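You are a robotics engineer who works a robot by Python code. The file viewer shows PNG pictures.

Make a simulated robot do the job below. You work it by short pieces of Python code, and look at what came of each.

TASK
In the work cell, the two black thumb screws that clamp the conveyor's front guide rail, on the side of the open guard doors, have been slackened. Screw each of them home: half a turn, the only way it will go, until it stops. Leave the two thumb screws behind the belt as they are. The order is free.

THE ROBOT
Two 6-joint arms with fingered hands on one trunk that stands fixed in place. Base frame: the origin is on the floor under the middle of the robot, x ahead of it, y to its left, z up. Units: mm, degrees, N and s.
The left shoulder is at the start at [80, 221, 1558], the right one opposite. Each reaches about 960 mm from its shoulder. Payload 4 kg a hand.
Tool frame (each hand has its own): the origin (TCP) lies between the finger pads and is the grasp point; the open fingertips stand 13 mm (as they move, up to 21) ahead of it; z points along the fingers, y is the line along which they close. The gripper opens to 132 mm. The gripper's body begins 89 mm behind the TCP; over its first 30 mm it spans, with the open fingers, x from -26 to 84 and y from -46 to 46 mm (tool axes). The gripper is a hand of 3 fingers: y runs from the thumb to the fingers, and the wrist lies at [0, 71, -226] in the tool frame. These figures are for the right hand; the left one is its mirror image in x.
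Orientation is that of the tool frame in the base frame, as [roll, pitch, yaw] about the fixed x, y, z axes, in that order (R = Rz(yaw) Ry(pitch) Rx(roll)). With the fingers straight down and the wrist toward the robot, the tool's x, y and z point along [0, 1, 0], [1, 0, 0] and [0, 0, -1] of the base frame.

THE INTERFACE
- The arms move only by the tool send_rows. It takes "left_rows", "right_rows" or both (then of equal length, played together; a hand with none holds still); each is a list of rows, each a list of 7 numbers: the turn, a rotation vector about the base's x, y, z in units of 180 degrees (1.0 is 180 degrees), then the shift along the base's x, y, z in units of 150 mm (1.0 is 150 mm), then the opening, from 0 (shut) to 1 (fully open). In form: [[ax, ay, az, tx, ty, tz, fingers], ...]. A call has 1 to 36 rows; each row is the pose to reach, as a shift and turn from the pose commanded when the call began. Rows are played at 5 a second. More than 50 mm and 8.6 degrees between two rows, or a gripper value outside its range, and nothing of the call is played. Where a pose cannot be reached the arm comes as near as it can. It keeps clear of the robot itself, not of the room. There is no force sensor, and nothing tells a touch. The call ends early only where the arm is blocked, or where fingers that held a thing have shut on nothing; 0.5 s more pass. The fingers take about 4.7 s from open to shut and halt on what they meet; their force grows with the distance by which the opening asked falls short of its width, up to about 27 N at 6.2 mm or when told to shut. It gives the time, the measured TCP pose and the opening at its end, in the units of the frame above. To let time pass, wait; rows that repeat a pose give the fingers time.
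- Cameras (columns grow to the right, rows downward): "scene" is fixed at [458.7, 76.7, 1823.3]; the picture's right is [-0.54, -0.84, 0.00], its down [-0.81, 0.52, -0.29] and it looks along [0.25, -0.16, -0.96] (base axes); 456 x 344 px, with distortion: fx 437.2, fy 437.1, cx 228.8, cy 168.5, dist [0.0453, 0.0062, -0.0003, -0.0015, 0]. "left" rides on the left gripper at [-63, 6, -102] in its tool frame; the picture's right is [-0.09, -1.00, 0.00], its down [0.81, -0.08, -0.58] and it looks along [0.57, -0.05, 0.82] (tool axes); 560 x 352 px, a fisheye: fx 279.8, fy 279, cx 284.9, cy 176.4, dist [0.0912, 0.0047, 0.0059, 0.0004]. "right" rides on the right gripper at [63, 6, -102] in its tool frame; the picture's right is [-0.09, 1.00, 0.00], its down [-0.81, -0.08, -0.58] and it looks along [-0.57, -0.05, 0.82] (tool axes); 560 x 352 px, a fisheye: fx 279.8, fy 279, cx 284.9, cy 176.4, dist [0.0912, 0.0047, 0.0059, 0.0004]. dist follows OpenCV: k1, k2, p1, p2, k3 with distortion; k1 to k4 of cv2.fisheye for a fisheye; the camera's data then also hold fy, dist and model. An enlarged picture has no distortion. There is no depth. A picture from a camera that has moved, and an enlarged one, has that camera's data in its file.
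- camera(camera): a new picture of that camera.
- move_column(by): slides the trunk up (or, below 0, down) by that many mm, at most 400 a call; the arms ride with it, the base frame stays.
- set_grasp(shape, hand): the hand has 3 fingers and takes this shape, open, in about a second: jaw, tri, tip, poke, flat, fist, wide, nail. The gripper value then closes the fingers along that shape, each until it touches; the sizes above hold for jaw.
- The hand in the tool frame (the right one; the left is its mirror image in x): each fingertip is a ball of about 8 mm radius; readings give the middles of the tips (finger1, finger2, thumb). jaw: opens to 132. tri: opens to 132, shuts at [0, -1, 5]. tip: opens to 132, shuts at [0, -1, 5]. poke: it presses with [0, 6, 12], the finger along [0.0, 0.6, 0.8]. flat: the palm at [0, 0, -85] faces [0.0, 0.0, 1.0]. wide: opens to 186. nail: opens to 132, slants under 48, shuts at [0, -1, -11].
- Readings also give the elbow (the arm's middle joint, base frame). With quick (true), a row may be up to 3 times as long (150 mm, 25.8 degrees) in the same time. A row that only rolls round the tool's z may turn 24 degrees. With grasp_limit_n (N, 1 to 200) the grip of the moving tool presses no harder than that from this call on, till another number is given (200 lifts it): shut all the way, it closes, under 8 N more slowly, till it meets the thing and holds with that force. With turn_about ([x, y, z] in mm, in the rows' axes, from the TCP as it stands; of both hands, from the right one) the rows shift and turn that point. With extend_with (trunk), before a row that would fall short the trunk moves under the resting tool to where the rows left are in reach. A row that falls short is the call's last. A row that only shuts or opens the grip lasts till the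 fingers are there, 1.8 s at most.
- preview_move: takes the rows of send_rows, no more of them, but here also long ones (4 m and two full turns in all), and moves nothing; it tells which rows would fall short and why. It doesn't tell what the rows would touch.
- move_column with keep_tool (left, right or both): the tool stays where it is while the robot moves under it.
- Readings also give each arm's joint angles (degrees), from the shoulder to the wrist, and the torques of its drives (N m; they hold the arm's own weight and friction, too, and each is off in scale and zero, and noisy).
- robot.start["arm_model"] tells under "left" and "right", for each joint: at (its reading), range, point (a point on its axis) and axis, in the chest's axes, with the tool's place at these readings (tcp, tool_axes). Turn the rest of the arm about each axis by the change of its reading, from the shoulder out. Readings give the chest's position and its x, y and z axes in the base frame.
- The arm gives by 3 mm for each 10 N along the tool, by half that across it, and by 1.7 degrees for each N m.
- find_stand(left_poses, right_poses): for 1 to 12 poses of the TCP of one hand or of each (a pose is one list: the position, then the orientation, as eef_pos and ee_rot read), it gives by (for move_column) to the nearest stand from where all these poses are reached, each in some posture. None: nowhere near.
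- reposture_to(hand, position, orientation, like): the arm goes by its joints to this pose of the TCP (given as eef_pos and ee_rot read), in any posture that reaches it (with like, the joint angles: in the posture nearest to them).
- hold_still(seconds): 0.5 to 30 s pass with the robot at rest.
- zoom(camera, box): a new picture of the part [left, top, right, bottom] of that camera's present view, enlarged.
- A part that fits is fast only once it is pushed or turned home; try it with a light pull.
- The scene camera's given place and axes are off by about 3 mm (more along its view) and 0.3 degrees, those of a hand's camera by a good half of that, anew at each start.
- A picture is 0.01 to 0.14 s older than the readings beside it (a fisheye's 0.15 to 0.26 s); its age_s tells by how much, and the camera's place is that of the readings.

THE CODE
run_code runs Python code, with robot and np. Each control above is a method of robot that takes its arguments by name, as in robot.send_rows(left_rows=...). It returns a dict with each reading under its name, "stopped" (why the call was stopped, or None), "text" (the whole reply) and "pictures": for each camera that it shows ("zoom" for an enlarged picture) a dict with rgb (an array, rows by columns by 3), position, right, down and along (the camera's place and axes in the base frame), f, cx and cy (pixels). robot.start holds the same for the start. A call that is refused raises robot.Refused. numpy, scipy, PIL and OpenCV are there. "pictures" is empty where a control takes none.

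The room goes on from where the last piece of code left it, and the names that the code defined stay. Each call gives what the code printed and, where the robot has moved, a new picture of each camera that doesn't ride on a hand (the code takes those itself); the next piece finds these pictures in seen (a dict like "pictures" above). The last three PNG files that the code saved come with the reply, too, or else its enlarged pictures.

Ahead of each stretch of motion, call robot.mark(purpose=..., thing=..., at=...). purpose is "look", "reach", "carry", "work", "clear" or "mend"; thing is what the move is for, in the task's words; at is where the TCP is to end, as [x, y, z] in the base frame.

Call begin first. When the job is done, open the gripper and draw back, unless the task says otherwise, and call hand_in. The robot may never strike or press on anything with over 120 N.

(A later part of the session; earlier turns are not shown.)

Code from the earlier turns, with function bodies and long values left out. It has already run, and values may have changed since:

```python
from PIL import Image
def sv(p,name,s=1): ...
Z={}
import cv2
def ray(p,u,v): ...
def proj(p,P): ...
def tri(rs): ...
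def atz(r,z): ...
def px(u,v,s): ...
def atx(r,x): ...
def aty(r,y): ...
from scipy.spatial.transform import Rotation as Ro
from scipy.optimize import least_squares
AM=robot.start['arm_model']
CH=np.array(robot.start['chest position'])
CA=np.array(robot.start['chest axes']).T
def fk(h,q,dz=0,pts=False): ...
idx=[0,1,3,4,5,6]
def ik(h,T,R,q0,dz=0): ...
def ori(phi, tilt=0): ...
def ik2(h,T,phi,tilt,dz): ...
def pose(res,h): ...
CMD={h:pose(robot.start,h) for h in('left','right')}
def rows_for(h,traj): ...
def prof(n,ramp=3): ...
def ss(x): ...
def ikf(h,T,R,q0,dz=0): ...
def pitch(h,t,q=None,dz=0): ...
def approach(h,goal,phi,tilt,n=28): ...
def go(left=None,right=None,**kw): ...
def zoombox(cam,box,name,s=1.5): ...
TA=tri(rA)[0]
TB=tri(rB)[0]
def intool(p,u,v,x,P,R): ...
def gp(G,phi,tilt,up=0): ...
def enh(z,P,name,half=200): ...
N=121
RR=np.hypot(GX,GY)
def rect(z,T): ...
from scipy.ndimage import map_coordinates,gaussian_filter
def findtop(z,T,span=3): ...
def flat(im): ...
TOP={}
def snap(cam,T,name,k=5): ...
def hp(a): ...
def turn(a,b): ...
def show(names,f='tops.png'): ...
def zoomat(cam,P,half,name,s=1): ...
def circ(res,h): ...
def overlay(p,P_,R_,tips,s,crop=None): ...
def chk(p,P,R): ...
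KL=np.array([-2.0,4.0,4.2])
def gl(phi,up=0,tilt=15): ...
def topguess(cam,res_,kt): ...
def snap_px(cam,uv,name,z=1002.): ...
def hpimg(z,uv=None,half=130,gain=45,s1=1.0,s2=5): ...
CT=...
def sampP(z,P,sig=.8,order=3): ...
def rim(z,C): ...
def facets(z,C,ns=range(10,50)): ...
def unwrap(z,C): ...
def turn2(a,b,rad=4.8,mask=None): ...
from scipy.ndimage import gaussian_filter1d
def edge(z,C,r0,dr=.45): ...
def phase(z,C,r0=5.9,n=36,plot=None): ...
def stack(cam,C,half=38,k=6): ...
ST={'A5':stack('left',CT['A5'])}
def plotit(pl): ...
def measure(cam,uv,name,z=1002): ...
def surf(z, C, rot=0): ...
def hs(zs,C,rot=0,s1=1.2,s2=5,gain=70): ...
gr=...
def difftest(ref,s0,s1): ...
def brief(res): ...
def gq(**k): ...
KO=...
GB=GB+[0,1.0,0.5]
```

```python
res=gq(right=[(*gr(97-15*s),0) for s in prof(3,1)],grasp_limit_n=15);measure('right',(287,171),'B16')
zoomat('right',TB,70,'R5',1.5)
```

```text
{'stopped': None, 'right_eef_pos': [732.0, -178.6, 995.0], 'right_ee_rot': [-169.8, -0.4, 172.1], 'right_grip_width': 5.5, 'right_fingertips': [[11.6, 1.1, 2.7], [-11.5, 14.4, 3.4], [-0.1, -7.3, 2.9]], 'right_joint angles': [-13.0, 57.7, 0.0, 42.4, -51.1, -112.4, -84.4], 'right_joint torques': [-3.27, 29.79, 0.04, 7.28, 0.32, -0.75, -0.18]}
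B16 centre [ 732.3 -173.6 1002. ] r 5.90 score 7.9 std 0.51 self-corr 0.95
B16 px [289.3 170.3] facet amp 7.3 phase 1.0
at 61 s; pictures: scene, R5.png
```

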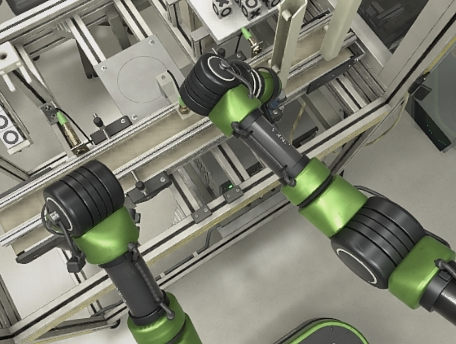

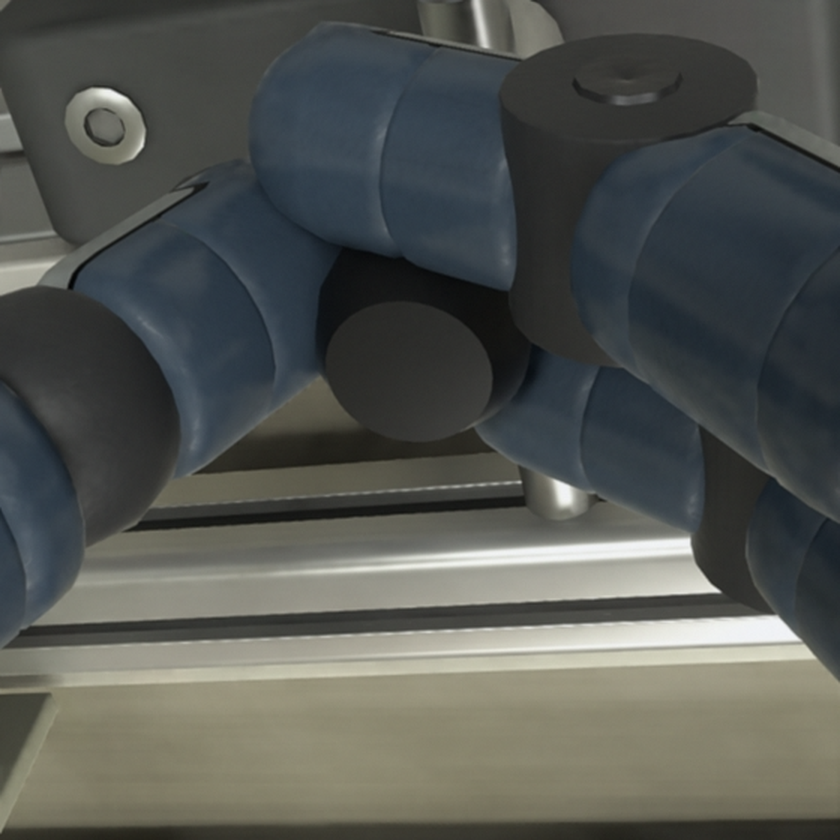

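```python
res=gq(right=[(*gr(82),0),(*gr(79),0),(*gr(75.5),0)],grasp_limit_n=26);measure('right',(289,170.5),'B17')
zoomat('right',TB,70,'R5',1.5)
```

```text
{'stopped': None, 'right_eef_pos': [732.0, -176.8, 995.6], 'right_ee_rot': [-169.5, -0.1, 165.6], 'right_grip_width': 5.2, 'right_fingertips': [[12.6, 0.0, 2.6], [-11.4, 13.6, 3.7], [0.1, -8.0, 1.4]], 'right_joint angles': [-12.7, 61.6, 0.0, 34.4, -49.0, -114.4, -76.6], 'right_joint torques': [-3.48, 31.39, 0.08, 7.25, 0.67, -0.05, 0.09]}
B17 centre [ 730.6 -173.5 1002. ] r 5.85 score 7.8 std 0.38 self-corr 0.91
B17 px [290.2 169.8] facet amp 6.6 phase -2.4
at 62 s; pictures: scene, R5.png
```

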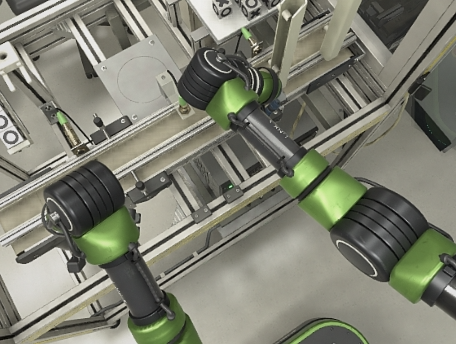

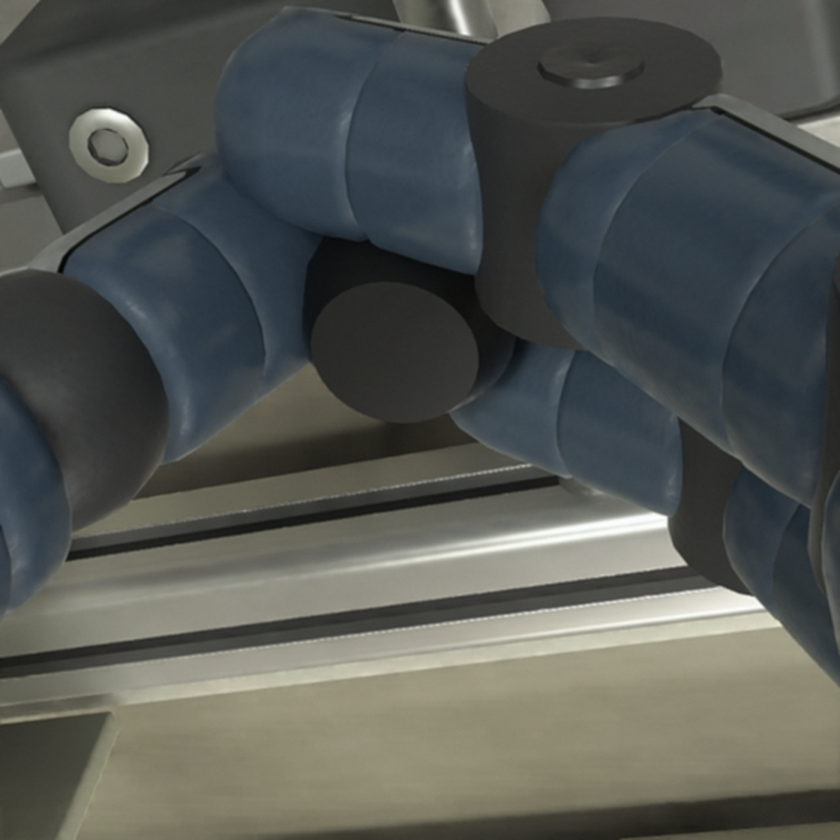

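```python
res=gq(right=[(*gr(75.5),.21)]);measure('right',(287,170),'B18')
zoomat('right',TB,70,'R5',1.5)
for a,b in(('B8','B13'),('B13','B18'),('B8','B18'),('B3','B9'),('B7','B12')): turn2(a,b)
show(['B3','B9','B8','B13','B18'])
```

```text
{'stopped': None, 'right_eef_pos': [731.4, -173.8, 995.5], 'right_ee_rot': [-170.0, 0.1, 165.4], 'right_grip_width': 29.7, 'right_fingertips': [[11.5, 21.9, 6.0], [-12.8, 21.7, 4.5], [0.3, -22.9, 3.8]], 'right_joint angles': [-12.7, 61.4, 0.0, 35.0, -48.7, -114.7, -76.6], 'right_joint torques': [-0.48, 29.45, 0.11, 7.05, -0.75, -0.2, -0.02]}
B18 centre [ 731.8 -173.3 1002. ] r 5.95 score 7.2 std 0.34 self-corr 0.90
B18 px [284.4 170. ] facet amp 7.3 phase -2.7
B8 -> B13 turn -26.0 corr 0.49 next 0.31 at0 0.36
B13 -> B18 turn -1.0 corr 0.52 next 0.30 at0 0.52
B8 -> B18 turn -1.0 corr 0.76 next 0.21 at0 0.76
B3 -> B9 turn -1.0 corr 0.81 next 0.35 at0 0.81
B7 -> B12 turn 3.0 corr 0.61 next 0.28 at0 0.60
at 63 s; pictures: scene, R5.png, tops.png
```

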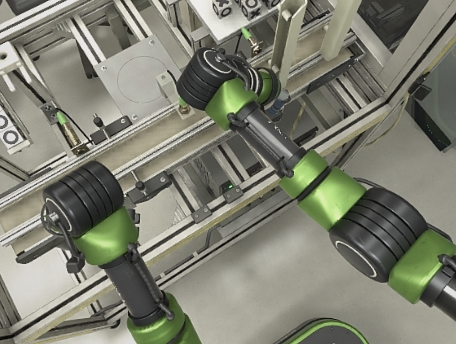

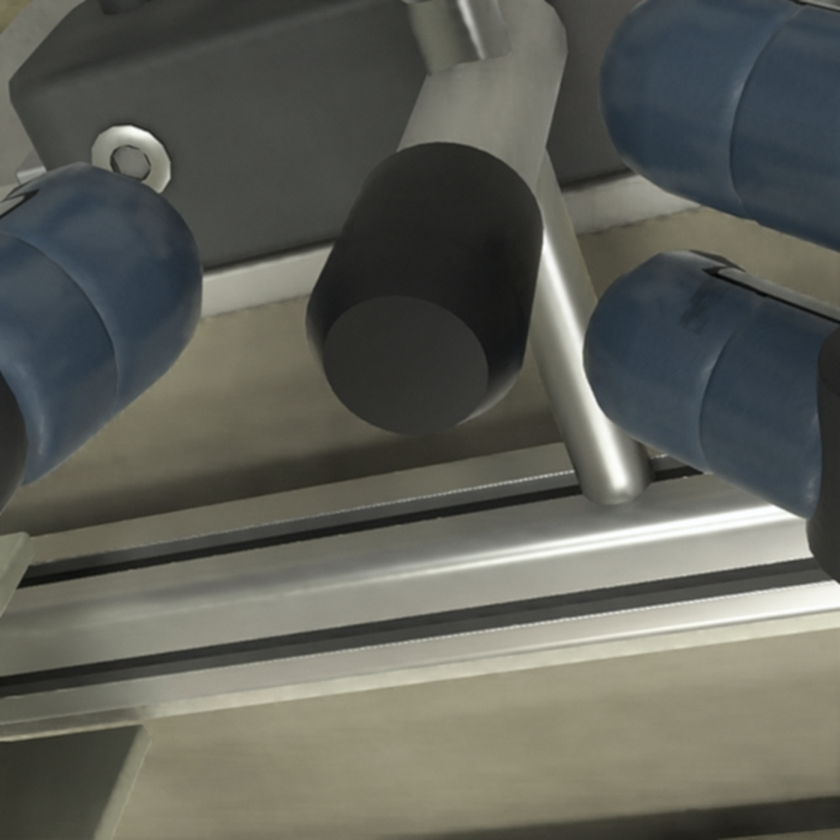

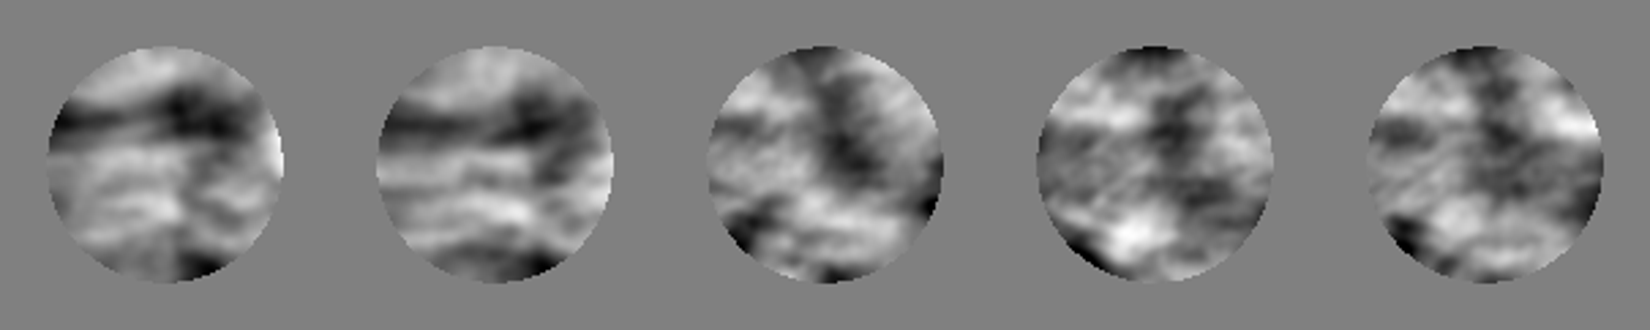

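```python
def unw(zs,C):
    C=np.array(C);th=np.radians(np.arange(0,360,.25));s=np.arange(6.5,25,.2)
    r_=np.interp(s,[5.9,11.3,30],[5.9,7.9,7.9])[:,None];h=np.interp(s,[5.9,11.3,30],[0,5,23.7])[:,None]
    P=C+np.stack(np.broadcast_arrays(r_*np.cos(th),r_*np.sin(th),-h),-1)
    g=np.mean([sampP(z,P,.7,1) for z in zs],0);az=np.arctan2(*(zs[0]['position']-C)[[1,0]])
    d=gaussian_filter(g,(4,4),order=(0,1),mode='wrap')*4;d-=gaussian_filter(d,(0,25),mode='wrap')
    return np.clip(128+260*d*(np.cos(th-az)>.1),0,255).astype('uint8')
names=['A5','A6','A7','B3','B9','B8','B13','B18']
Image.fromarray(np.vstack([np.vstack([unw(ST[n],CT[n]),np.zeros((4,1440),'uint8')]) for n in names])).resize((1440,1100)).save('u.png')
```

```text
at 63 s; pictures: u.png
```

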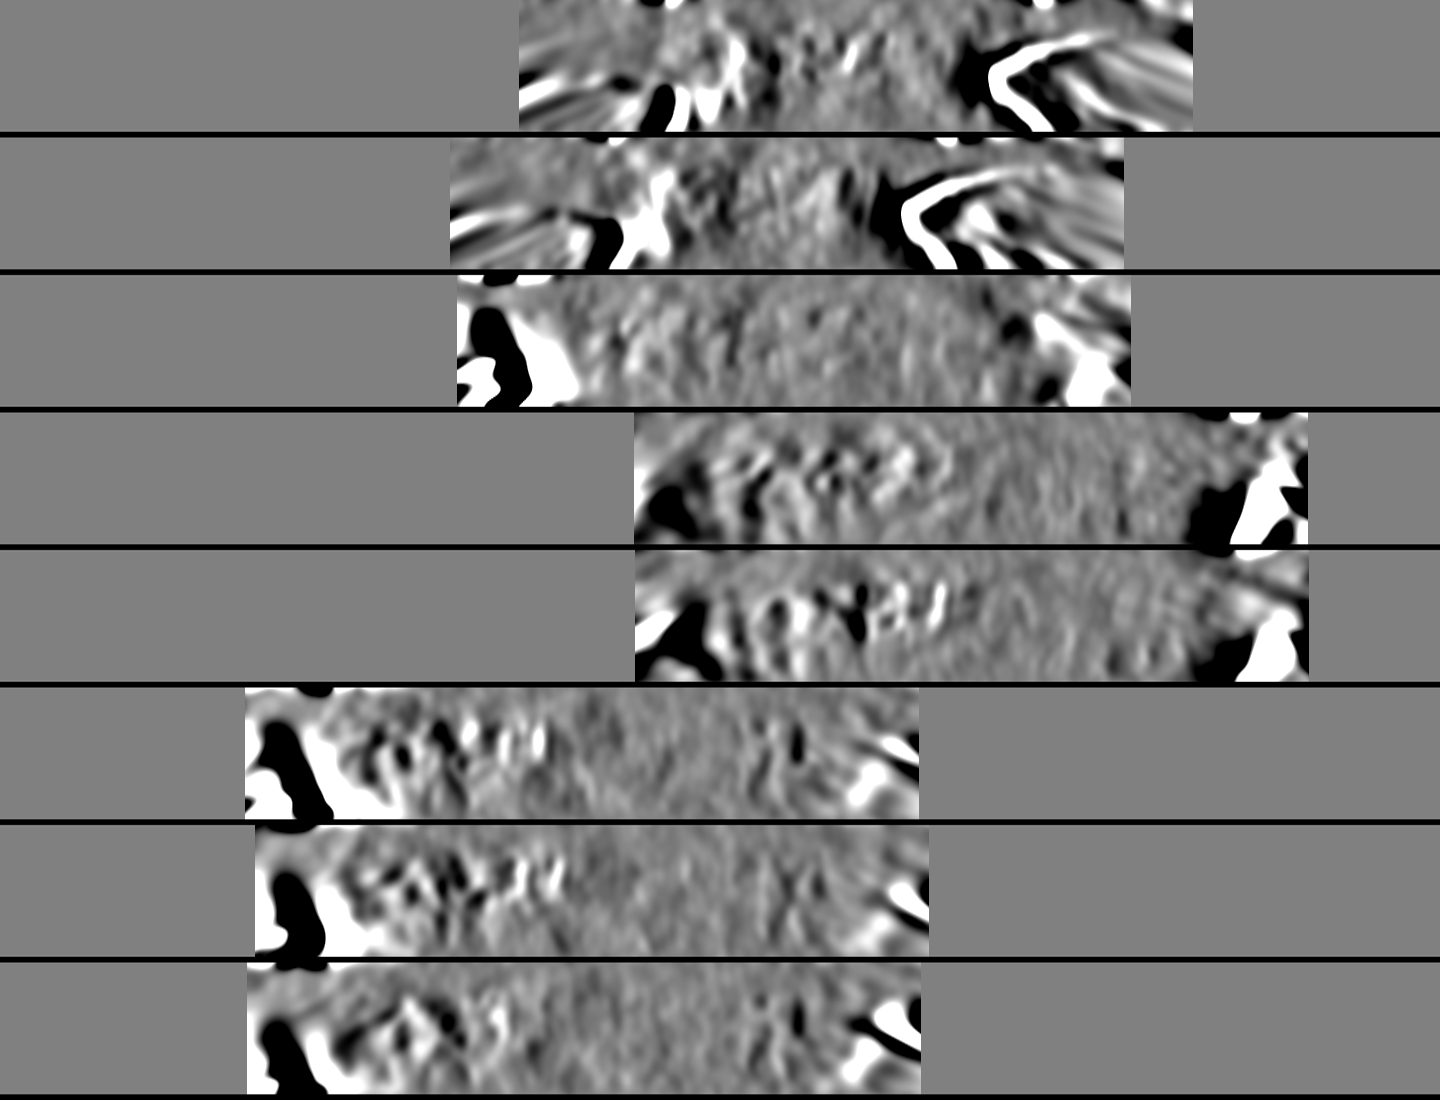

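```python
def jac(h,q,dz,C):
    m=AM[h];R=np.eye(3);t=np.zeros(3);J=[]
    for i in idx:
        a=np.array(m['axis'][i]);p=np.array(m['point'][i]);aw=CA@R@a;pw=CA@(R@p+t)+CH+[0,0,dz]
        J.append(np.r_[np.cross(aw,(C-pw)/1000),aw])
        Ri=Ro.from_rotvec(a/np.linalg.norm(a)*np.radians(q[i]-m['at'][i])).as_matrix();t=t+R@(p-Ri@p);R=R@Ri
    return np.array(J)
def wrench(h,q,dz,t1,t0):
    T,R=fk(h,q,dz);J=jac(h,q,dz,T+R@KL);w=np.linalg.solve(J,(np.array(t1)-t0)[idx])
    return ' '.join('%.2f'%v for v in w)+'  coef '+' '.join('%.2f'%v for v in np.linalg.inv(J)[5])
print('A6',wrench('left',[-9.6,53.1,0,37.1,-17.2,-108.7,-45.3],-95,[-5.17,24.52,.2,8.15,.69,.32,-.31],[-.68,21.5,-.61,7.73,-.38,.03,.01]))
q=[-12.6,61.9,0,34.1,-48.4,-114.8,-76.1];t0=np.mean([[-.33,28.93,.24,7.14,-.94,-.38,-.14],[-.57,28.6,.31,7.4,-.99,-.33,-.14],[-.48,29.45,.11,7.05,-.75,-.2,-.02]],0)
for n,t1 in(('B7',[-.3,32.21,.14,7.96,-.93,.51,.24]),('B12',[-1.23,31.01,.12,7.62,-.41,-.14,.04]),('B16',[-3.27,29.79,.04,7.28,.32,-.75,-.18]),('B17',[-3.48,31.39,.08,7.25,.67,-.05,.09])): print(n,wrench('right',q,-205,t1,t0))
for i in range(3):
    r_=robot.camera(camera='right');print(r_.keys() if i==0 else '',r_.get('right_joint torques'),r_.get('time'))
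```

```text
A6 14.12 -9.14 -1.26 1.09 3.28 -0.10  coef 0.01 0.00 -0.01 0.32 -0.29 1.00
B7 17.44 3.12 -0.23 -0.59 2.95 -1.34  coef -0.07 -0.67 1.35 -0.42 0.24 -1.24
B12 10.53 3.60 0.03 -0.20 1.99 -1.07  coef -0.07 -0.67 1.35 -0.42 0.24 -1.24
B16 3.70 5.75 0.05 0.03 1.02 -0.75  coef -0.07 -0.67 1.35 -0.42 0.24 -1.24
B17 20.86 9.51 -2.49 -0.55 4.05 -2.16  coef -0.07 -0.67 1.35 -0.42 0.24 -1.24
dict_keys(['stopped', 'text', 'taken', 'pictures']) None None
 None None
 None None
at 63 s; pictures: none, as the robot has not moved
```

```python
GB0=GB.copy();GB=np.array([735.6,-172.3,990.5]);KS=np.array([0,4.5,4.2])
robot.mark(purpose='work',thing='right front thumb screw',at=[round(float(v),1) for v in gr(120,KS)[0]])
res=gq(right=[(*gr(75.5+74.5*s,KL+(KS-KL)*s+np.array([0,-2,0])*np.sin(np.pi*s)),.21) for s in prof(11,1)]);measure('right',(285,168),'B19')
res=gq(right=[(*gr(150,KS),0)],grasp_limit_n=27);measure('right',(286,167),'B20')
for i,ph in enumerate((145,141,137)):
    res=gq(right=[(*gr(ph,KS),0)],grasp_limit_n=27);measure('right',(286,167),'B2%d'%(i+1))
zoomat('right',TB,70,'R5',1.5)
```

```text
{'stopped': None, 'right_eef_pos': [737.8, -173.9, 995.4], 'right_ee_rot': [-169.9, -0.1, -120.2], 'right_grip_width': 29.1, 'right_fingertips': [[11.5, 21.9, 6.0], [-12.8, 21.7, 4.5], [0.3, -22.9, 3.8]], 'right_joint angles': [-10.3, 36.0, 0.0, 83.3, -30.6, -78.5, -144.7], 'right_joint torques': [-0.76, 23.27, 0.23, 7.41, -0.61, 0.5, -0.05]}
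B19 centre [ 735.9 -173.7 1002. ] r 6.05 score 7.9 std 0.74 self-corr 0.97
B19 px [285.3 169. ] facet amp 6.3 phase -2.3
{'stopped': None, 'right_eef_pos': [737.1, -177.2, 995.3], 'right_ee_rot': [-169.8, 0.0, -120.2], 'right_grip_width': 6.7, 'right_fingertips': [[11.5, 1.1, 2.3], [-11.8, 14.4, 4.5], [0.2, -9.1, 3.1]], 'right_joint angles': [-10.1, 35.9, 0.0, 83.5, -30.4, -78.4, -144.8], 'right_joint torques': [-2.19, 23.91, 0.24, 8.03, 0.39, 0.21, 0.0]}
B20 centre [ 736.3 -174.6 1002. ] r 5.95 score 8.0 std 0.85 self-corr 0.98
B20 px [288.3 171.3] facet amp 6.3 phase -2.7
{'stopped': None, 'right_eef_pos': [736.6, -177.3, 995.3], 'right_ee_rot': [-170.0, 0.3, -125.0], 'right_grip_width': 6.5, 'right_fingertips': [[11.5, 1.1, 2.3], [-11.8, 14.4, 4.5], [0.2, -9.1, 3.1]], 'right_joint angles': [-10.7, 36.7, 0.0, 82.0, -33.6, -80.4, -140.3], 'right_joint torques': [-3.37, 23.31, 0.08, 6.93, 0.27, -0.2, 0.05]}
B21 centre [ 735.6 -172.8 1002. ] r 6.00 score 8.0 std 0.73 self-corr 0.97
B21 px [288.5 171.2] facet amp 7.6 phase -3.3
{'stopped': None, 'right_eef_pos': [736.8, -177.5, 995.0], 'right_ee_rot': [-169.6, 0.1, -128.9], 'right_grip_width': 7.0, 'right_fingertips': [[12.0, 0.4, 1.7], [-11.8, 14.4, 4.5], [0.5, -8.0, 2.2]], 'right_joint angles': [-11.3, 37.5, 0.0, 80.5, -36.6, -81.9, -136.6], 'right_joint torques': [-2.76, 24.27, 0.05, 7.35, 0.05, 0.05, 0.06]}
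B22 centre [ 736.2 -175.4 1002. ] r 5.95 score 8.0 std 0.54 self-corr 0.96
B22 px [288.4 171.2] facet amp 7.3 phase -3.5
{'stopped': None, 'right_eef_pos': [736.6, -177.6, 995.1], 'right_ee_rot': [-169.9, 0.3, -132.7], 'right_grip_width': 6.3, 'right_fingertips': [[11.6, 0.6, 2.7], [-11.5, 14.5, 4.1], [0.5, -8.0, 2.2]], 'right_joint angles': [-11.7, 38.3, 0.0, 79.1, -38.8, -83.9, -133.1], 'right_joint torques': [-3.5, 24.94, 0.17, 7.55, 0.2, -0.36, 0.0]}
B23 centre [ 735.5 -173.1 1002. ] r 6.00 score 8.0 std 0.50 self-corr 0.95
B23 px [289.4 170.9] facet amp 6.5 phase -3.5
at 71 s; pictures: scene, R5.png
```

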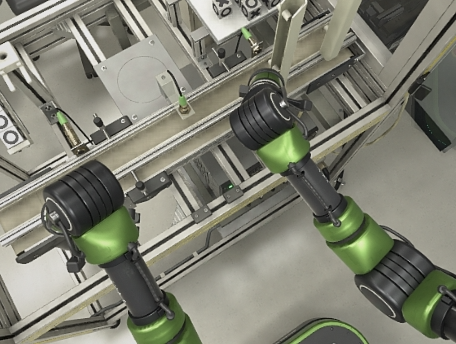

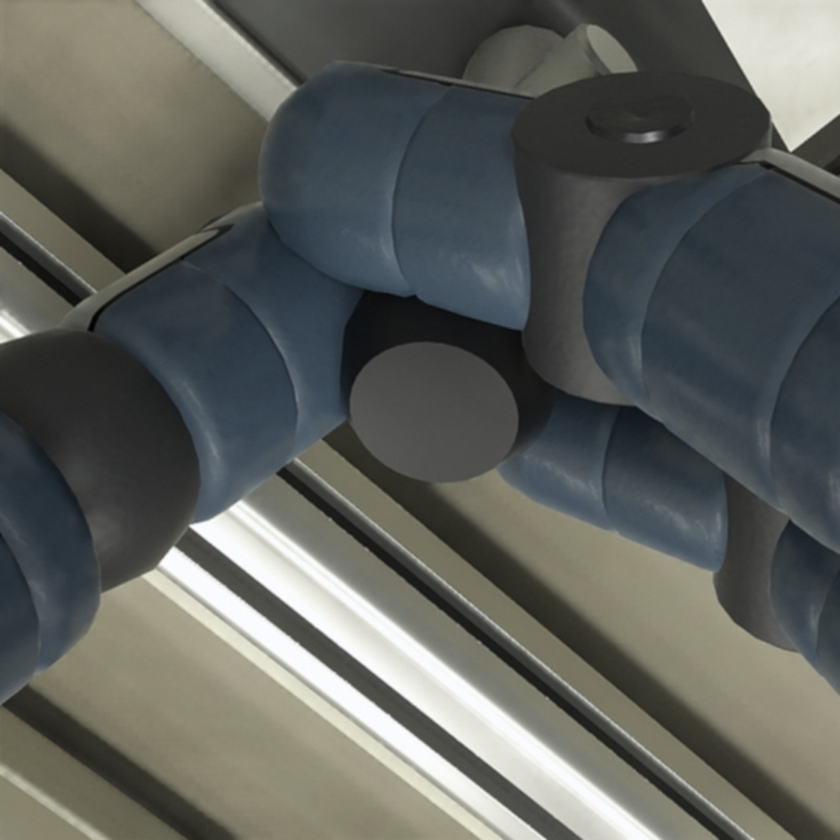

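```python
Pe=np.array([650,-200,1050.])
robot.mark(purpose='clear',thing='right front thumb screw',at=Pe.tolist())
res=gq(right=[(*gr(137,KS),.21)]);measure('right',(285,169),'B24')
P0=CMD['right'][0];n=11;t=[]
for i in range(n):
    s=(i+1)/n;P=P0.copy();P[2]+=(Pe[2]-P0[2])*ss(s/.55);w=ss((s-.28)/.72);P[:2]+=(Pe[:2]-P0[:2])*np.array([w,w*w])
    t.append((P,ori(137,-10+10*w*w),.21+.29*w))
pv=robot.preview_move(right_rows=rows_for('right',t))['text'];print(pv)
assert 'every row' in pv
res=gq(right=t)
CMD['left']=(np.array([679.7,192.1,1046.4]),ori(-122.2,10));AX=np.array([735.6,111.,990.5])
P0=CMD['left'][0];Pg,Rg=gl(-92,tilt=10);n=13;t=[]
for i in range(n):
    s=(i+1)/n;P=P0.copy();w=ss(s/.7);P[:2]+=(Pg[:2]-P0[:2])*w;P[2]+=(Pg[2]-P0[2])*ss((s-.42)/.58)
    t.append((P,ori(-122+30*w,10),.5-.27*ss(s/.9)))
for ph in(-92,-130,-175): print(ik2('left',gl(ph,tilt=10)[0],ph,10,-205))
pv=robot.preview_move(left_rows=rows_for('left',t))['text'];print(pv)
assert 'every row' in pv
def brief(res,h='left'): print({k:res[k] for k in('stopped',h+'_eef_pos',h+'_ee_rot',h+'_grip_width',h+'_fingertips',h+'_joint angles',h+'_joint torques')})
robot.mark(purpose='mend',thing='left front thumb screw',at=[round(float(v),1) for v in Pg])
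res=gq(left=t);print(Pg);measure('left',(275,171),'A8');zoomat('left',TA,70,'L4',1.5)
```

```text
{'stopped': None, 'right_eef_pos': [737.9, -174.7, 994.3], 'right_ee_rot': [-169.7, 0.1, -132.9], 'right_grip_width': 27.2, 'right_fingertips': [[11.8, 21.7, 4.8], [-11.6, 22.1, 5.3], [0.6, -23.2, 3.6]], 'right_joint angles': [-11.8, 38.5, 0.0, 78.6, -39.1, -83.8, -132.8], 'right_joint torques': [-0.09, 24.95, 0.4, 7.09, -0.59, 0.42, 0.0]}
B24 centre [ 733.5 -173.6 1002. ] r 5.85 score 7.8 std 0.52 self-corr 0.94
B24 px [285.  167.2] facet amp 5.0 phase -2.7
every row is in reach
right fingertips at the last pose, as now bent (base frame): [[625.0, -194.0, 1045.0], [642.0, -176.0, 1045.0], [666.0, -216.0, 1046.0]]
{'stopped': None, 'right_eef_pos': [649.1, -202.1, 1051.3], 'right_ee_rot': [-179.5, 0.0, -132.9], 'right_grip_width': 65.7, 'right_fingertips': [[12.1, 41.0, 5.0], [-13.0, 41.2, 6.1], [0.7, -42.4, 3.9]], 'right_joint angles': [-7.7, 34.5, 0.0, 99.5, -31.0, -103.2, -145.1], 'right_joint torques': [0.05, 21.57, 0.02, 6.61, -0.29, 0.26, -0.09]}
(array([ -11.6,   55.5,    0. ,   50.3,  -31.3, -108.4,  -89.8]), np.float64(4.183714013402673e-13))
(array([ -11.5,   51.7,    0. ,   57.6,  -26.1,  -93.5, -123.8]), np.float64(3.2118016096453705e-13))
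(array([ -10.2,   49.1,    0. ,   62.8,   -7.6,  -82.8, -165.8]), np.float64(5.856438101838014e-13))
every row is in reach
left fingertips at the last pose, as now bent (base frame): [[724.0, 75.0, 996.0], [748.0, 73.0, 997.0], [739.0, 155.0, 983.0]]
{'stopped': None, 'left_eef_pos': [737.5, 114.7, 995.3], 'left_ee_rot': [169.8, 0.0, -1.8], 'left_grip_width': 29.5, 'left_fingertips': [[-11.4, 22.1, 5.0], [12.5, 24.2, 6.2], [-0.3, -23.4, 3.4]], 'left_joint angles': [-11.8, 54.6, 0.0, 52.5, -31.4, -109.6, -90.0], 'left_joint torques': [-0.7, 23.0, 0.44, 7.78, -0.54, 0.08, 0.01]}
[737.8 115.6 993.9]
A8 centre [ 736.8  114.6 1002. ] r 5.80 score 7.8 std 0.86 self-corr 0.98
A8 px [280.7 167.8] facet amp 7.3 phase -4.9
at 78 s; pictures: scene, L4.png
```

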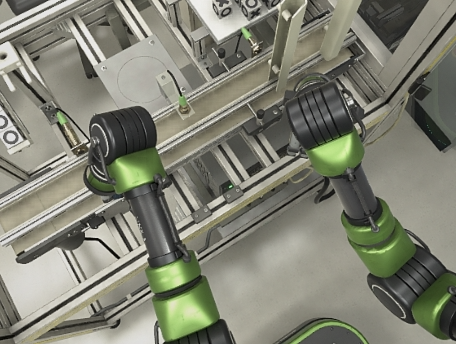

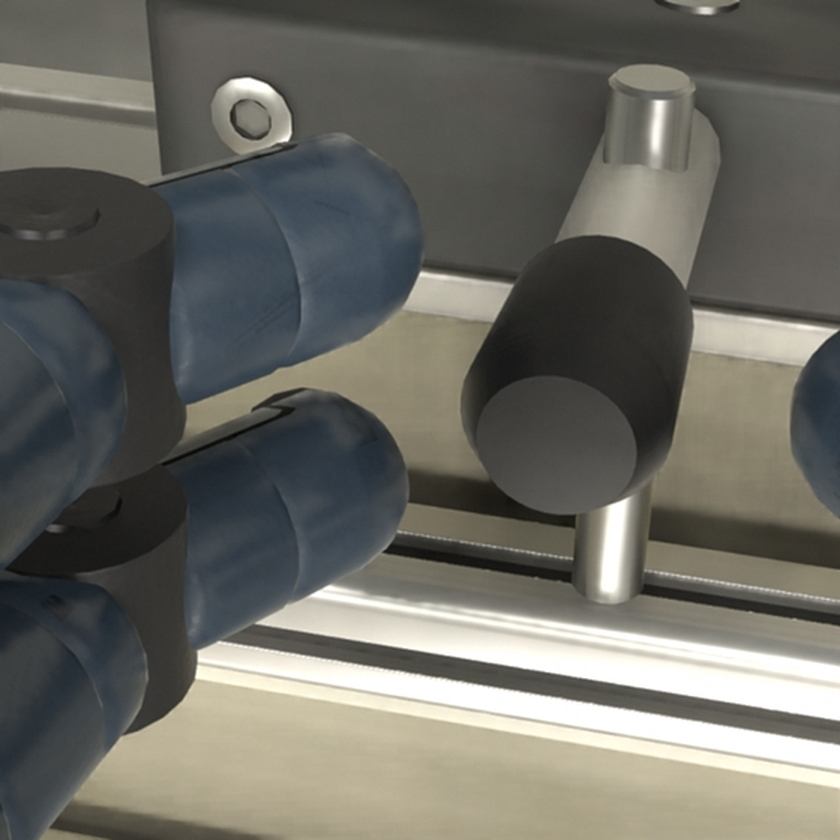

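```python
AX=AX+[0,0,-1.]
res=gq(left=[(*gl(-92,tilt=10),0)]*2,grasp_limit_n=27);measure('left',(277,169),'A9')
for i,ph in enumerate((-97,-101)):
    res=gq(left=[(*gl(ph,tilt=10),0)],grasp_limit_n=27);measure('left',(277,169),'A1%d'%i)
zoomat('left',TA,70,'L4',1.5)
```

```text
{'stopped': None, 'left_eef_pos': [736.5, 114.0, 993.4], 'left_ee_rot': [169.8, 0.0, -1.8], 'left_grip_width': 6.3, 'left_fingertips': [[-12.1, 13.1, 5.8], [12.1, 10.5, 5.5], [-0.2, -13.2, 5.1]], 'left_joint angles': [-11.8, 54.6, 0.0, 52.4, -31.4, -109.5, -89.9], 'left_joint torques': [-1.41, 23.32, 0.23, 7.53, -0.36, 0.08, -0.07]}
A9 centre [ 737.   113.7 1002. ] r 5.95 score 7.8 std 1.02 self-corr 0.98
A9 px [279.8 170.6] facet amp 6.9 phase -4.6
{'stopped': None, 'left_eef_pos': [737.9, 114.9, 993.3], 'left_ee_rot': [169.8, 0.3, -7.0], 'left_grip_width': 5.4, 'left_fingertips': [[-11.0, 12.6, 5.3], [12.0, 2.0, 2.6], [0.3, -10.3, 3.1]], 'left_joint angles': [-11.8, 54.0, 0.0, 53.5, -31.3, -107.3, -94.8], 'left_joint torques': [-2.16, 24.28, -0.25, 8.55, -0.34, 0.09, -0.03]}
A10 centre [ 737.9  112.3 1002. ] r 5.90 score 7.8 std 1.01 self-corr 0.98
A10 px [275.2 171.8] facet amp 6.3 phase -4.9
{'stopped': None, 'left_eef_pos': [738.0, 115.2, 992.9], 'left_ee_rot': [169.8, 0.4, -10.6], 'left_grip_width': 5.4, 'left_fingertips': [[-12.3, 12.2, 4.9], [12.3, 1.0, 1.3], [0.4, -8.7, 1.9]], 'left_joint angles': [-11.8, 53.7, 0.0, 53.8, -31.2, -105.8, -98.0], 'left_joint torques': [-2.91, 24.82, -0.53, 8.99, 0.01, 0.25, -0.05]}
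A11 centre [ 739.   112.1 1002. ] r 5.90 score 7.9 std 1.27 self-corr 0.99
A11 px [274.8 172.4] facet amp 6.9 phase 5.0
at 81 s; pictures: scene, L4.png
```

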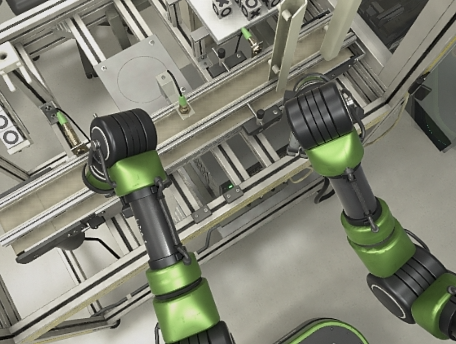

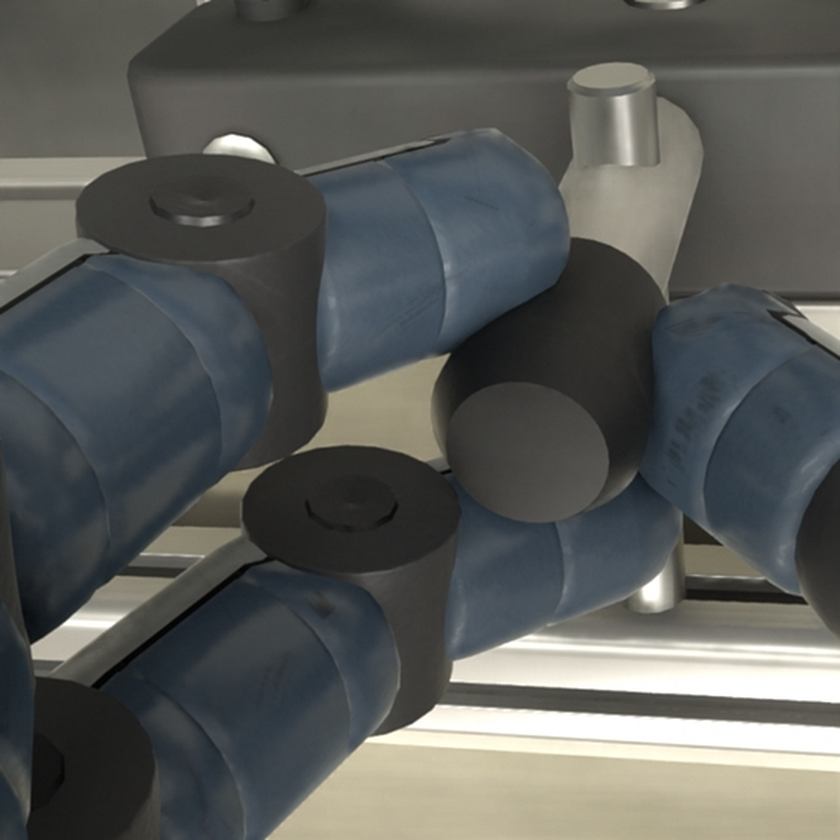

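```python
res=gq(left=[(*gl(ph,tilt=10),0) for ph in(-106,-111,-116)],grasp_limit_n=27);measure('left',(275,172),'A12')
res=gq(left=[(*gl(-120,tilt=10),0)],grasp_limit_n=27);measure('left',(275,172),'A13')
zoomat('left',TA,70,'L4',1.5)
```

```text
{'stopped': None, 'left_eef_pos': [738.5, 116.2, 992.5], 'left_ee_rot': [170.0, 0.1, -25.5], 'left_grip_width': 4.8, 'left_fingertips': [[-12.3, 12.2, 4.9], [11.8, 0.1, 1.9], [0.4, -8.7, 1.9]], 'left_joint angles': [-11.8, 52.1, 0.0, 57.0, -29.6, -99.8, -111.2], 'left_joint torques': [-3.46, 24.47, -0.04, 9.56, 0.45, 0.42, 0.0]}
A12 centre [ 737.4  111.1 1002. ] r 6.05 score 6.8 std 1.53 self-corr 0.99
A12 px [273.1 173.9] facet amp 5.7 phase 0.0
{'stopped': None, 'left_eef_pos': [738.8, 116.1, 992.6], 'left_ee_rot': [169.9, 0.2, -29.0], 'left_grip_width': 4.8, 'left_fingertips': [[-12.2, 12.0, 4.7], [12.3, -1.3, 1.2], [0.4, -8.7, 1.9]], 'left_joint angles': [-11.8, 51.9, 0.0, 57.4, -28.9, -98.4, -114.6], 'left_joint torques': [-4.08, 25.85, -0.3, 9.37, 0.45, 0.61, -0.03]}
A13 centre [ 739.1  110.6 1002. ] r 6.10 score 7.0 std 1.80 self-corr 0.99
A13 px [273.2 174. ] facet amp 4.0 phase 1.0
at 83 s; pictures: scene, L4.png
```

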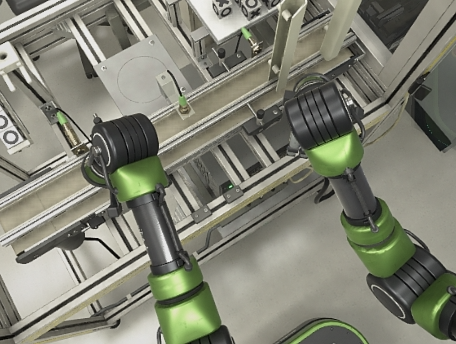

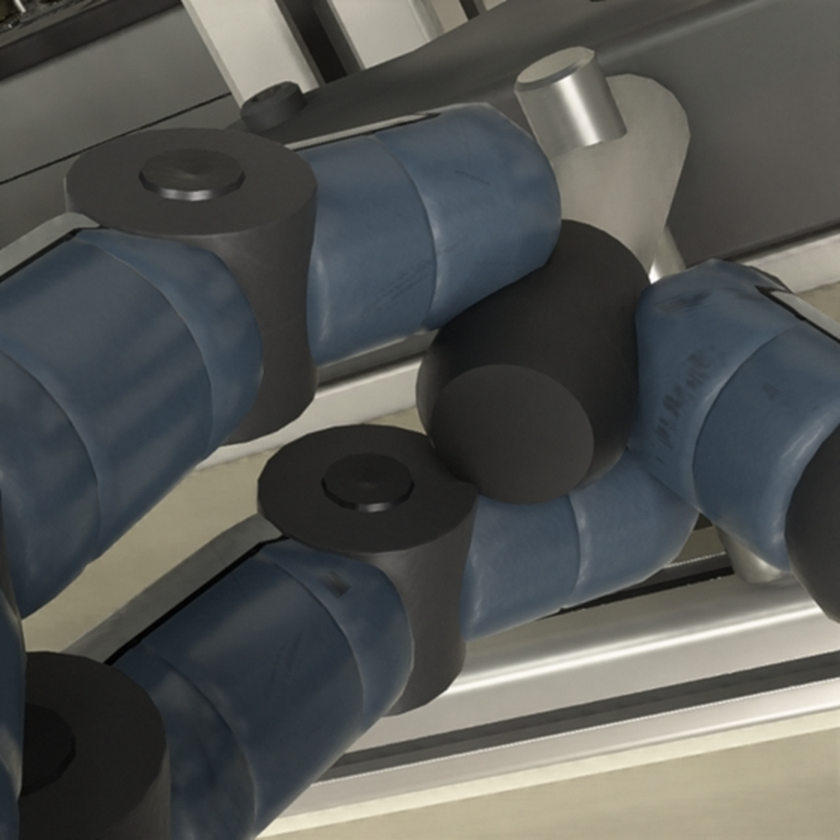

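```python
def refine(zs,C):
    C=np.array(C,float);r0=5.9;az=np.arctan2(*(zs[0]['position']-C)[[1,0]])
    for it in range(4):
        E=[edge(z,C,r0) for z in zs[:3]];th=E[0][0];r_=np.median([e[1] for e in E],0);w=np.min([e[2] for e in E],0)
        ok=(np.cos(th-az)>-.35)&(w>.15)
        s=least_squares(lambda x:(x[0]+x[1]*np.cos(th)+x[2]*np.sin(th)-r_)[ok],[r0,0,0],loss='soft_l1',f_scale=.02).x
        r0=s[0];C[:2]+=s[1:]
    E=[edge(z,C,r0) for z in zs];r_=np.mean([e[1] for e in E],0);w=np.mean([e[2] for e in E],0)
    e=np.clip(r_-gaussian_filter1d(r_,10,mode='wrap'),-.03,.03);w=np.minimum(w,1.)*(np.cos(th-az)>-.35)
    F=(e*w*np.exp(36j*th)).sum()/w.sum()*2
    return 'r %.2f amp %.1f phase %.1f'%(r0,abs(F)*1e3,np.degrees(np.angle(F))/36)
for n in ['A%d'%i for i in range(14)]+['B%d'%i for i in range(25)]:
    print(n,refine(ST.get(n,[Z[n]]),CT[n]))
```

```text
A0 r 5.92 amp 7.8 phase 0.3
A1 r 5.91 amp 7.2 phase 0.1
A2 r 5.79 amp 5.5 phase -0.2
A3 r 5.85 amp 6.5 phase -2.0
A4 r 5.90 amp 7.1 phase -1.6
A5 r 5.93 amp 7.7 phase 4.3
A6 r 5.94 amp 8.2 phase 4.6
A7 r 5.91 amp 8.3 phase -4.9
A8 r 5.80 amp 7.3 phase -4.8
A9 r 5.90 amp 7.0 phase -4.6
A10 r 5.91 amp 7.3 phase -4.9
A11 r 5.94 amp 6.9 phase 4.6
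A12 r 5.92 amp 9.8 phase -0.4
A13 r 5.94 amp 6.2 phase -0.5
B0 r 5.96 amp 6.6 phase 0.1
B1 r 5.88 amp 7.6 phase 0.1
B2 r 5.96 amp 7.2 phase 0.0
B3 r 5.93 amp 7.5 phase 0.1
B4 r 5.97 amp 7.3 phase 0.1
B5 r 5.94 amp 7.3 phase -0.5
B6 r 5.94 amp 7.4 phase -4.2
B7 r 5.92 amp 6.2 phase -2.7
B8 r 5.90 amp 5.9 phase -3.0
B9 r 5.94 amp 5.5 phase -3.2
B10 r 5.93 amp 5.7 phase -3.5
B11 r 5.93 amp 6.4 phase -0.9
B12 r 5.99 amp 6.5 phase 1.3
B13 r 5.95 amp 8.2 phase 1.4
B14 r 5.96 amp 6.4 phase 1.3
B15 r 5.99 amp 7.4 phase 1.2
B16 r 5.94 amp 7.5 phase 0.9
B17 r 5.85 amp 7.1 phase -2.5
B18 r 5.93 amp 5.8 phase -2.3
B19 r 5.96 amp 7.8 phase -2.2
B20 r 5.94 amp 7.0 phase -2.6
B21 r 6.02 amp 8.0 phase -3.3
B22 r 5.89 amp 6.9 phase -3.5
B23 r 6.02 amp 7.0 phase -3.6
B24 r 5.88 amp 7.4 phase -2.8
at 83 s; pictures: none, as the robot has not moved
```

```python
def cen(zs,C):
    C=np.array(C,float);r0=5.9;az=np.arctan2(*(zs[0]['position']-C)[[1,0]])
    for it in range(4):
        th,r_,w=edge(zs[0],C,r0);ok=(np.cos(th-az)>-.35)&(w>.15)
        s=least_squares(lambda x:(x[0]+x[1]*np.cos(th)+x[2]*np.sin(th)-r_)[ok],[r0,0,0],loss='soft_l1',f_scale=.02).x
        r0=s[0];C[:2]+=s[1:]
    return C
RT={};CC={}
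for n in ['A%d'%i for i in range(14)]+['B%d'%i for i in range(25)]:
    zs=ST.get(n,[Z[n]]);CC[n]=cen(zs,CT[n]);RT[n]=np.mean([rect(z,CC[n]) for z in zs],0) if n in ST else None
M2=RR<5.2
def ng(a,s): return gaussian_filter(a*M2,s)/np.maximum(gaussian_filter(M2*1.,s),.05)
def bp(n,s1,s2):
    a=TOP[n] if RT[n] is None else (flat(RT[n])+TOP[n])/2
    d=(ng(a,s1)-ng(a,s2))*M2
    for k in np.arange(0,5.2,.25):
        m=(RR>=k)&(RR<k+.25);d[m]-=d[m].mean()
    d=np.clip(d,-2.5*np.median(abs(d[M2]))*1.5,2.5*np.median(abs(d[M2]))*1.5)
    return d/d[M2].var()
def gcor(g1,g2,s1,s2):
    A=np.sum([bp(n,s1,s2) for n in g1],0).astype('float32');B=np.sum([bp(n,s1,s2) for n in g2],0);m=RR<4.9;an=np.arange(-270,90,1.)
    c=np.array([np.corrcoef(cv2.warpAffine(A,cv2.getRotationMatrix2D((60,60),t,1),(N,N))[m],B[m])[0,1] for t in an])
    return '%4d:%.2f (sd %.2f, at0 %.2f, at180 %.2f)'%(an[c.argmax()],c.max(),c.std(),c[268],c[88])
Bn=lambda *a:['B%d'%i for i in a];An=lambda *a:['A%d'%i for i in a]
for g1,g2 in [(Bn(17,18),Bn(19,20,21,22,23,24)),(Bn(0,1,2),Bn(3,4)),(Bn(7,8),Bn(9,10)),(An(7),An(8,9,10,11)),(An(0,1),An(2,3)),(Bn(0,1,2,3,4),Bn(17,18,19,20,21,22,23,24)),(An(0,1,2,3),An(7,8,9,10,11))]:
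    print(g1,g2);print('   ',[gcor(g1,g2,*s) for s in((.5,3),(1.5,6),(3,14))])
```

```text
['B17', 'B18'] ['B19', 'B20', 'B21', 'B22', 'B23', 'B24']
    [' -34:0.19 (sd 0.07, at0 -0.03, at180 0.16)', '-111:0.21 (sd 0.12, at0 -0.07, at180 0.12)', '-213:0.50 (sd 0.24, at0 -0.25, at180 0.01)']
['B0', 'B1', 'B2'] ['B3', 'B4']
    ['  34:0.17 (sd 0.08, at0 0.05, at180 -0.00)', ' -31:0.20 (sd 0.13, at0 0.04, at180 -0.13)', '-267:0.44 (sd 0.32, at0 0.21, at180 -0.42)']
['B7', 'B8'] ['B9', 'B10']
    ['  -6:0.24 (sd 0.07, at0 0.19, at180 0.04)', '  -7:0.34 (sd 0.11, at0 0.30, at180 0.06)', '  55:0.59 (sd 0.28, at0 0.22, at180 -0.01)']
['A7'] ['A8', 'A9', 'A10', 'A11']
    ['-110:0.09 (sd 0.05, at0 -0.03, at180 0.05)', '-113:0.21 (sd 0.08, at0 -0.05, at180 -0.00)', '  38:0.32 (sd 0.16, at0 -0.15, at180 -0.03)']
['A0', 'A1'] ['A2', 'A3']
    ['   3:0.15 (sd 0.06, at0 0.12, at180 0.06)', '   3:0.41 (sd 0.16, at0 0.39, at180 -0.03)', '  -1:0.71 (sd 0.31, at0 0.71, at180 -0.39)']
['B0', 'B1', 'B2', 'B3', 'B4'] ['B17', 'B18', 'B19', 'B20', 'B21', 'B22', 'B23', 'B24']
    [' -57:0.17 (sd 0.09, at0 -0.19, at180 -0.04)', ' -55:0.30 (sd 0.13, at0 -0.26, at180 0.03)', ' -54:0.47 (sd 0.18, at0 -0.24, at180 0.09)']
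['A0', 'A1', 'A2', 'A3'] ['A7', 'A8', 'A9', 'A10', 'A11']
    ['-137:0.16 (sd 0.07, at0 0.00, at180 -0.07)', '  45:0.17 (sd 0.11, at0 0.10, at180 -0.14)', '  46:0.40 (sd 0.19, at0 0.20, at180 -0.10)']
at 83 s; pictures: none, as the robot has not moved
```

```python
def meas(cam,uv,name,z=1002):
    p=robot.camera(camera=cam)['pictures'][cam];T=atz(ray(p,*uv),z);ST[name]=stack(cam,T);Z[name]=ST[name][2]
    CT[name]=findtop(Z[name],T,2.4)[0];print(name,'px',proj(p,CT[name]),refine(ST[name],CT[name]))
res=gq(left=[(*gl(ph,tilt=10),0) for ph in(-126.5,-133)],grasp_limit_n=27);meas('left',(273,174),'A14')
res=gq(left=[(*gl(ph,tilt=10),0) for ph in(-139,-145,-151)],grasp_limit_n=27);meas('left',(273,174),'A15')
zoomat('left',TA,70,'L4',1.5)
```

```text
{'stopped': None, 'left_eef_pos': [741.1, 114.6, 992.6], 'left_ee_rot': [170.0, 0.1, -42.5], 'left_grip_width': 3.9, 'left_fingertips': [[-11.3, 14.9, 5.3], [12.3, -1.5, 2.4], [0.4, -8.7, 1.9]], 'left_joint angles': [-11.6, 50.7, 0.0, 59.7, -25.5, -93.4, -126.4], 'left_joint torques': [-4.25, 24.0, -0.3, 8.91, 0.14, 0.25, 0.1]}
A14 px [272.3 171.5] r 5.92 amp 6.0 phase -0.4
{'stopped': None, 'left_eef_pos': [742.6, 113.2, 992.0], 'left_ee_rot': [170.2, 0.4, -60.7], 'left_grip_width': 5.2, 'left_fingertips': [[-11.3, 14.9, 5.3], [11.4, -2.6, -0.5], [1.0, -7.1, 2.2]], 'left_joint angles': [-11.2, 49.5, 0.0, 62.2, -19.3, -87.9, -142.9], 'left_joint torques': [-4.08, 24.09, -0.42, 8.42, 0.83, 0.09, 0.15]}
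A15 px [270.6 172.7] r 5.93 amp 7.9 phase -1.3
at 86 s; pictures: scene, L4.png
```

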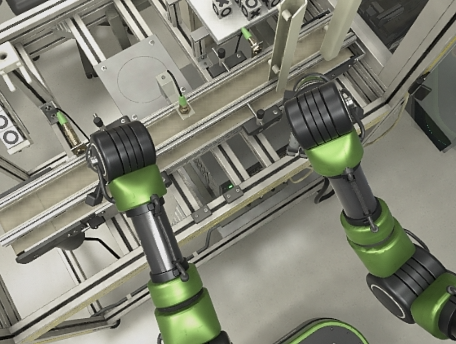

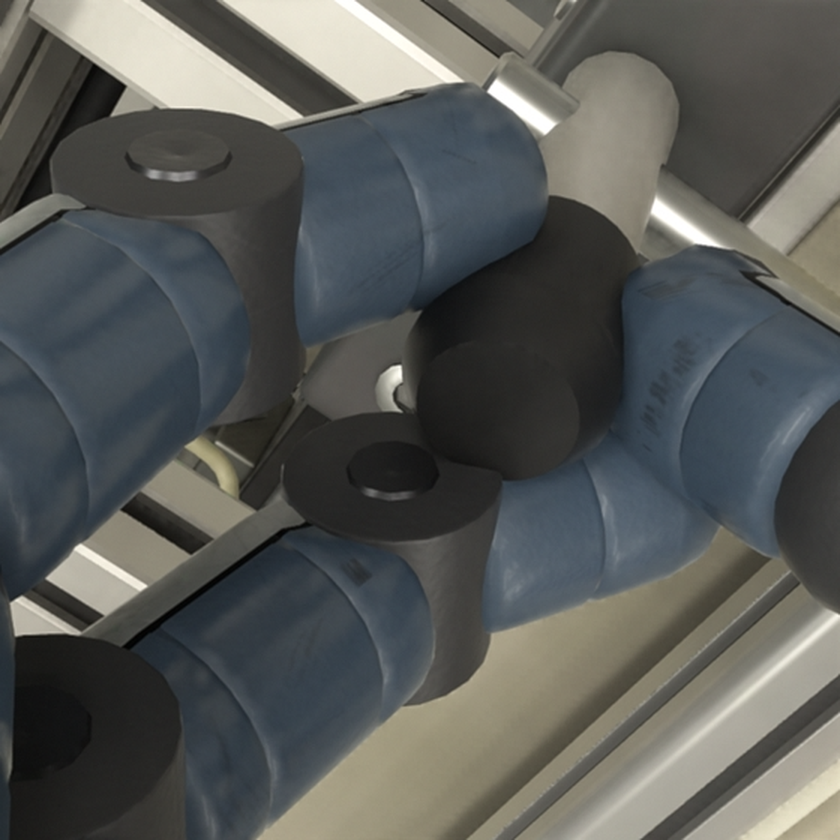

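```python
for i,ph in enumerate((-147,-143,-139,-135)):
    res=gq(left=[(*gl(ph,tilt=10),0)],grasp_limit_n=15);meas('left',(271.5,172.5),'A%d'%(16+i))
zoomat('left',TA,70,'L4',1.5)
```

```text
{'stopped': None, 'left_eef_pos': [742.6, 113.5, 992.5], 'left_ee_rot': [169.7, 0.1, -57.2], 'left_grip_width': 3.4, 'left_fingertips': [[-11.5, 14.5, 5.7], [11.0, -2.4, 1.5], [0.1, -7.3, 1.8]], 'left_joint angles': [-11.2, 49.9, 0.0, 61.4, -20.4, -88.8, -139.5], 'left_joint torques': [-3.67, 23.12, -0.3, 8.3, 0.65, 0.1, 0.35]}
A16 px [270.9 171.8] r 5.89 amp 6.4 phase 0.9
{'stopped': None, 'left_eef_pos': [740.6, 113.5, 992.6], 'left_ee_rot': [170.0, -0.1, -53.2], 'left_grip_width': 3.4, 'left_fingertips': [[-11.5, 14.5, 5.7], [11.0, -2.4, 1.5], [0.1, -7.3, 1.8]], 'left_joint angles': [-11.3, 49.9, 0.0, 61.3, -21.9, -89.9, -136.1], 'left_joint torques': [-3.53, 22.59, -0.21, 8.54, 0.39, -0.05, 0.22]}
A17 px [270.3 171.1] r 5.98 amp 7.5 phase 0.3
{'stopped': None, 'left_eef_pos': [740.4, 113.9, 992.4], 'left_ee_rot': [170.1, 0.1, -49.6], 'left_grip_width': 3.9, 'left_fingertips': [[-11.5, 14.5, 5.7], [11.9, -1.7, 1.5], [0.1, -7.3, 1.8]], 'left_joint angles': [-11.5, 50.4, 0.0, 60.5, -23.5, -91.0, -132.6], 'left_joint torques': [-4.39, 23.57, -0.15, 8.35, 0.64, 0.04, 0.55]}
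A18 px [270.4 171.5] r 5.89 amp 5.0 phase 0.9
{'stopped': None, 'left_eef_pos': [740.8, 114.2, 992.5], 'left_ee_rot': [170.0, 0.4, -45.2], 'left_grip_width': 3.7, 'left_fingertips': [[-11.5, 14.5, 5.7], [11.9, -1.7, 1.5], [0.1, -7.3, 1.8]], 'left_joint angles': [-11.5, 50.8, 0.0, 59.7, -24.8, -92.4, -128.8], 'left_joint torques': [-4.56, 23.36, -0.06, 7.72, 0.87, 0.12, 0.58]}
A19 px [270.5 171.6] r 5.90 amp 6.5 phase 3.8
at 89 s; pictures: scene, L4.png
```

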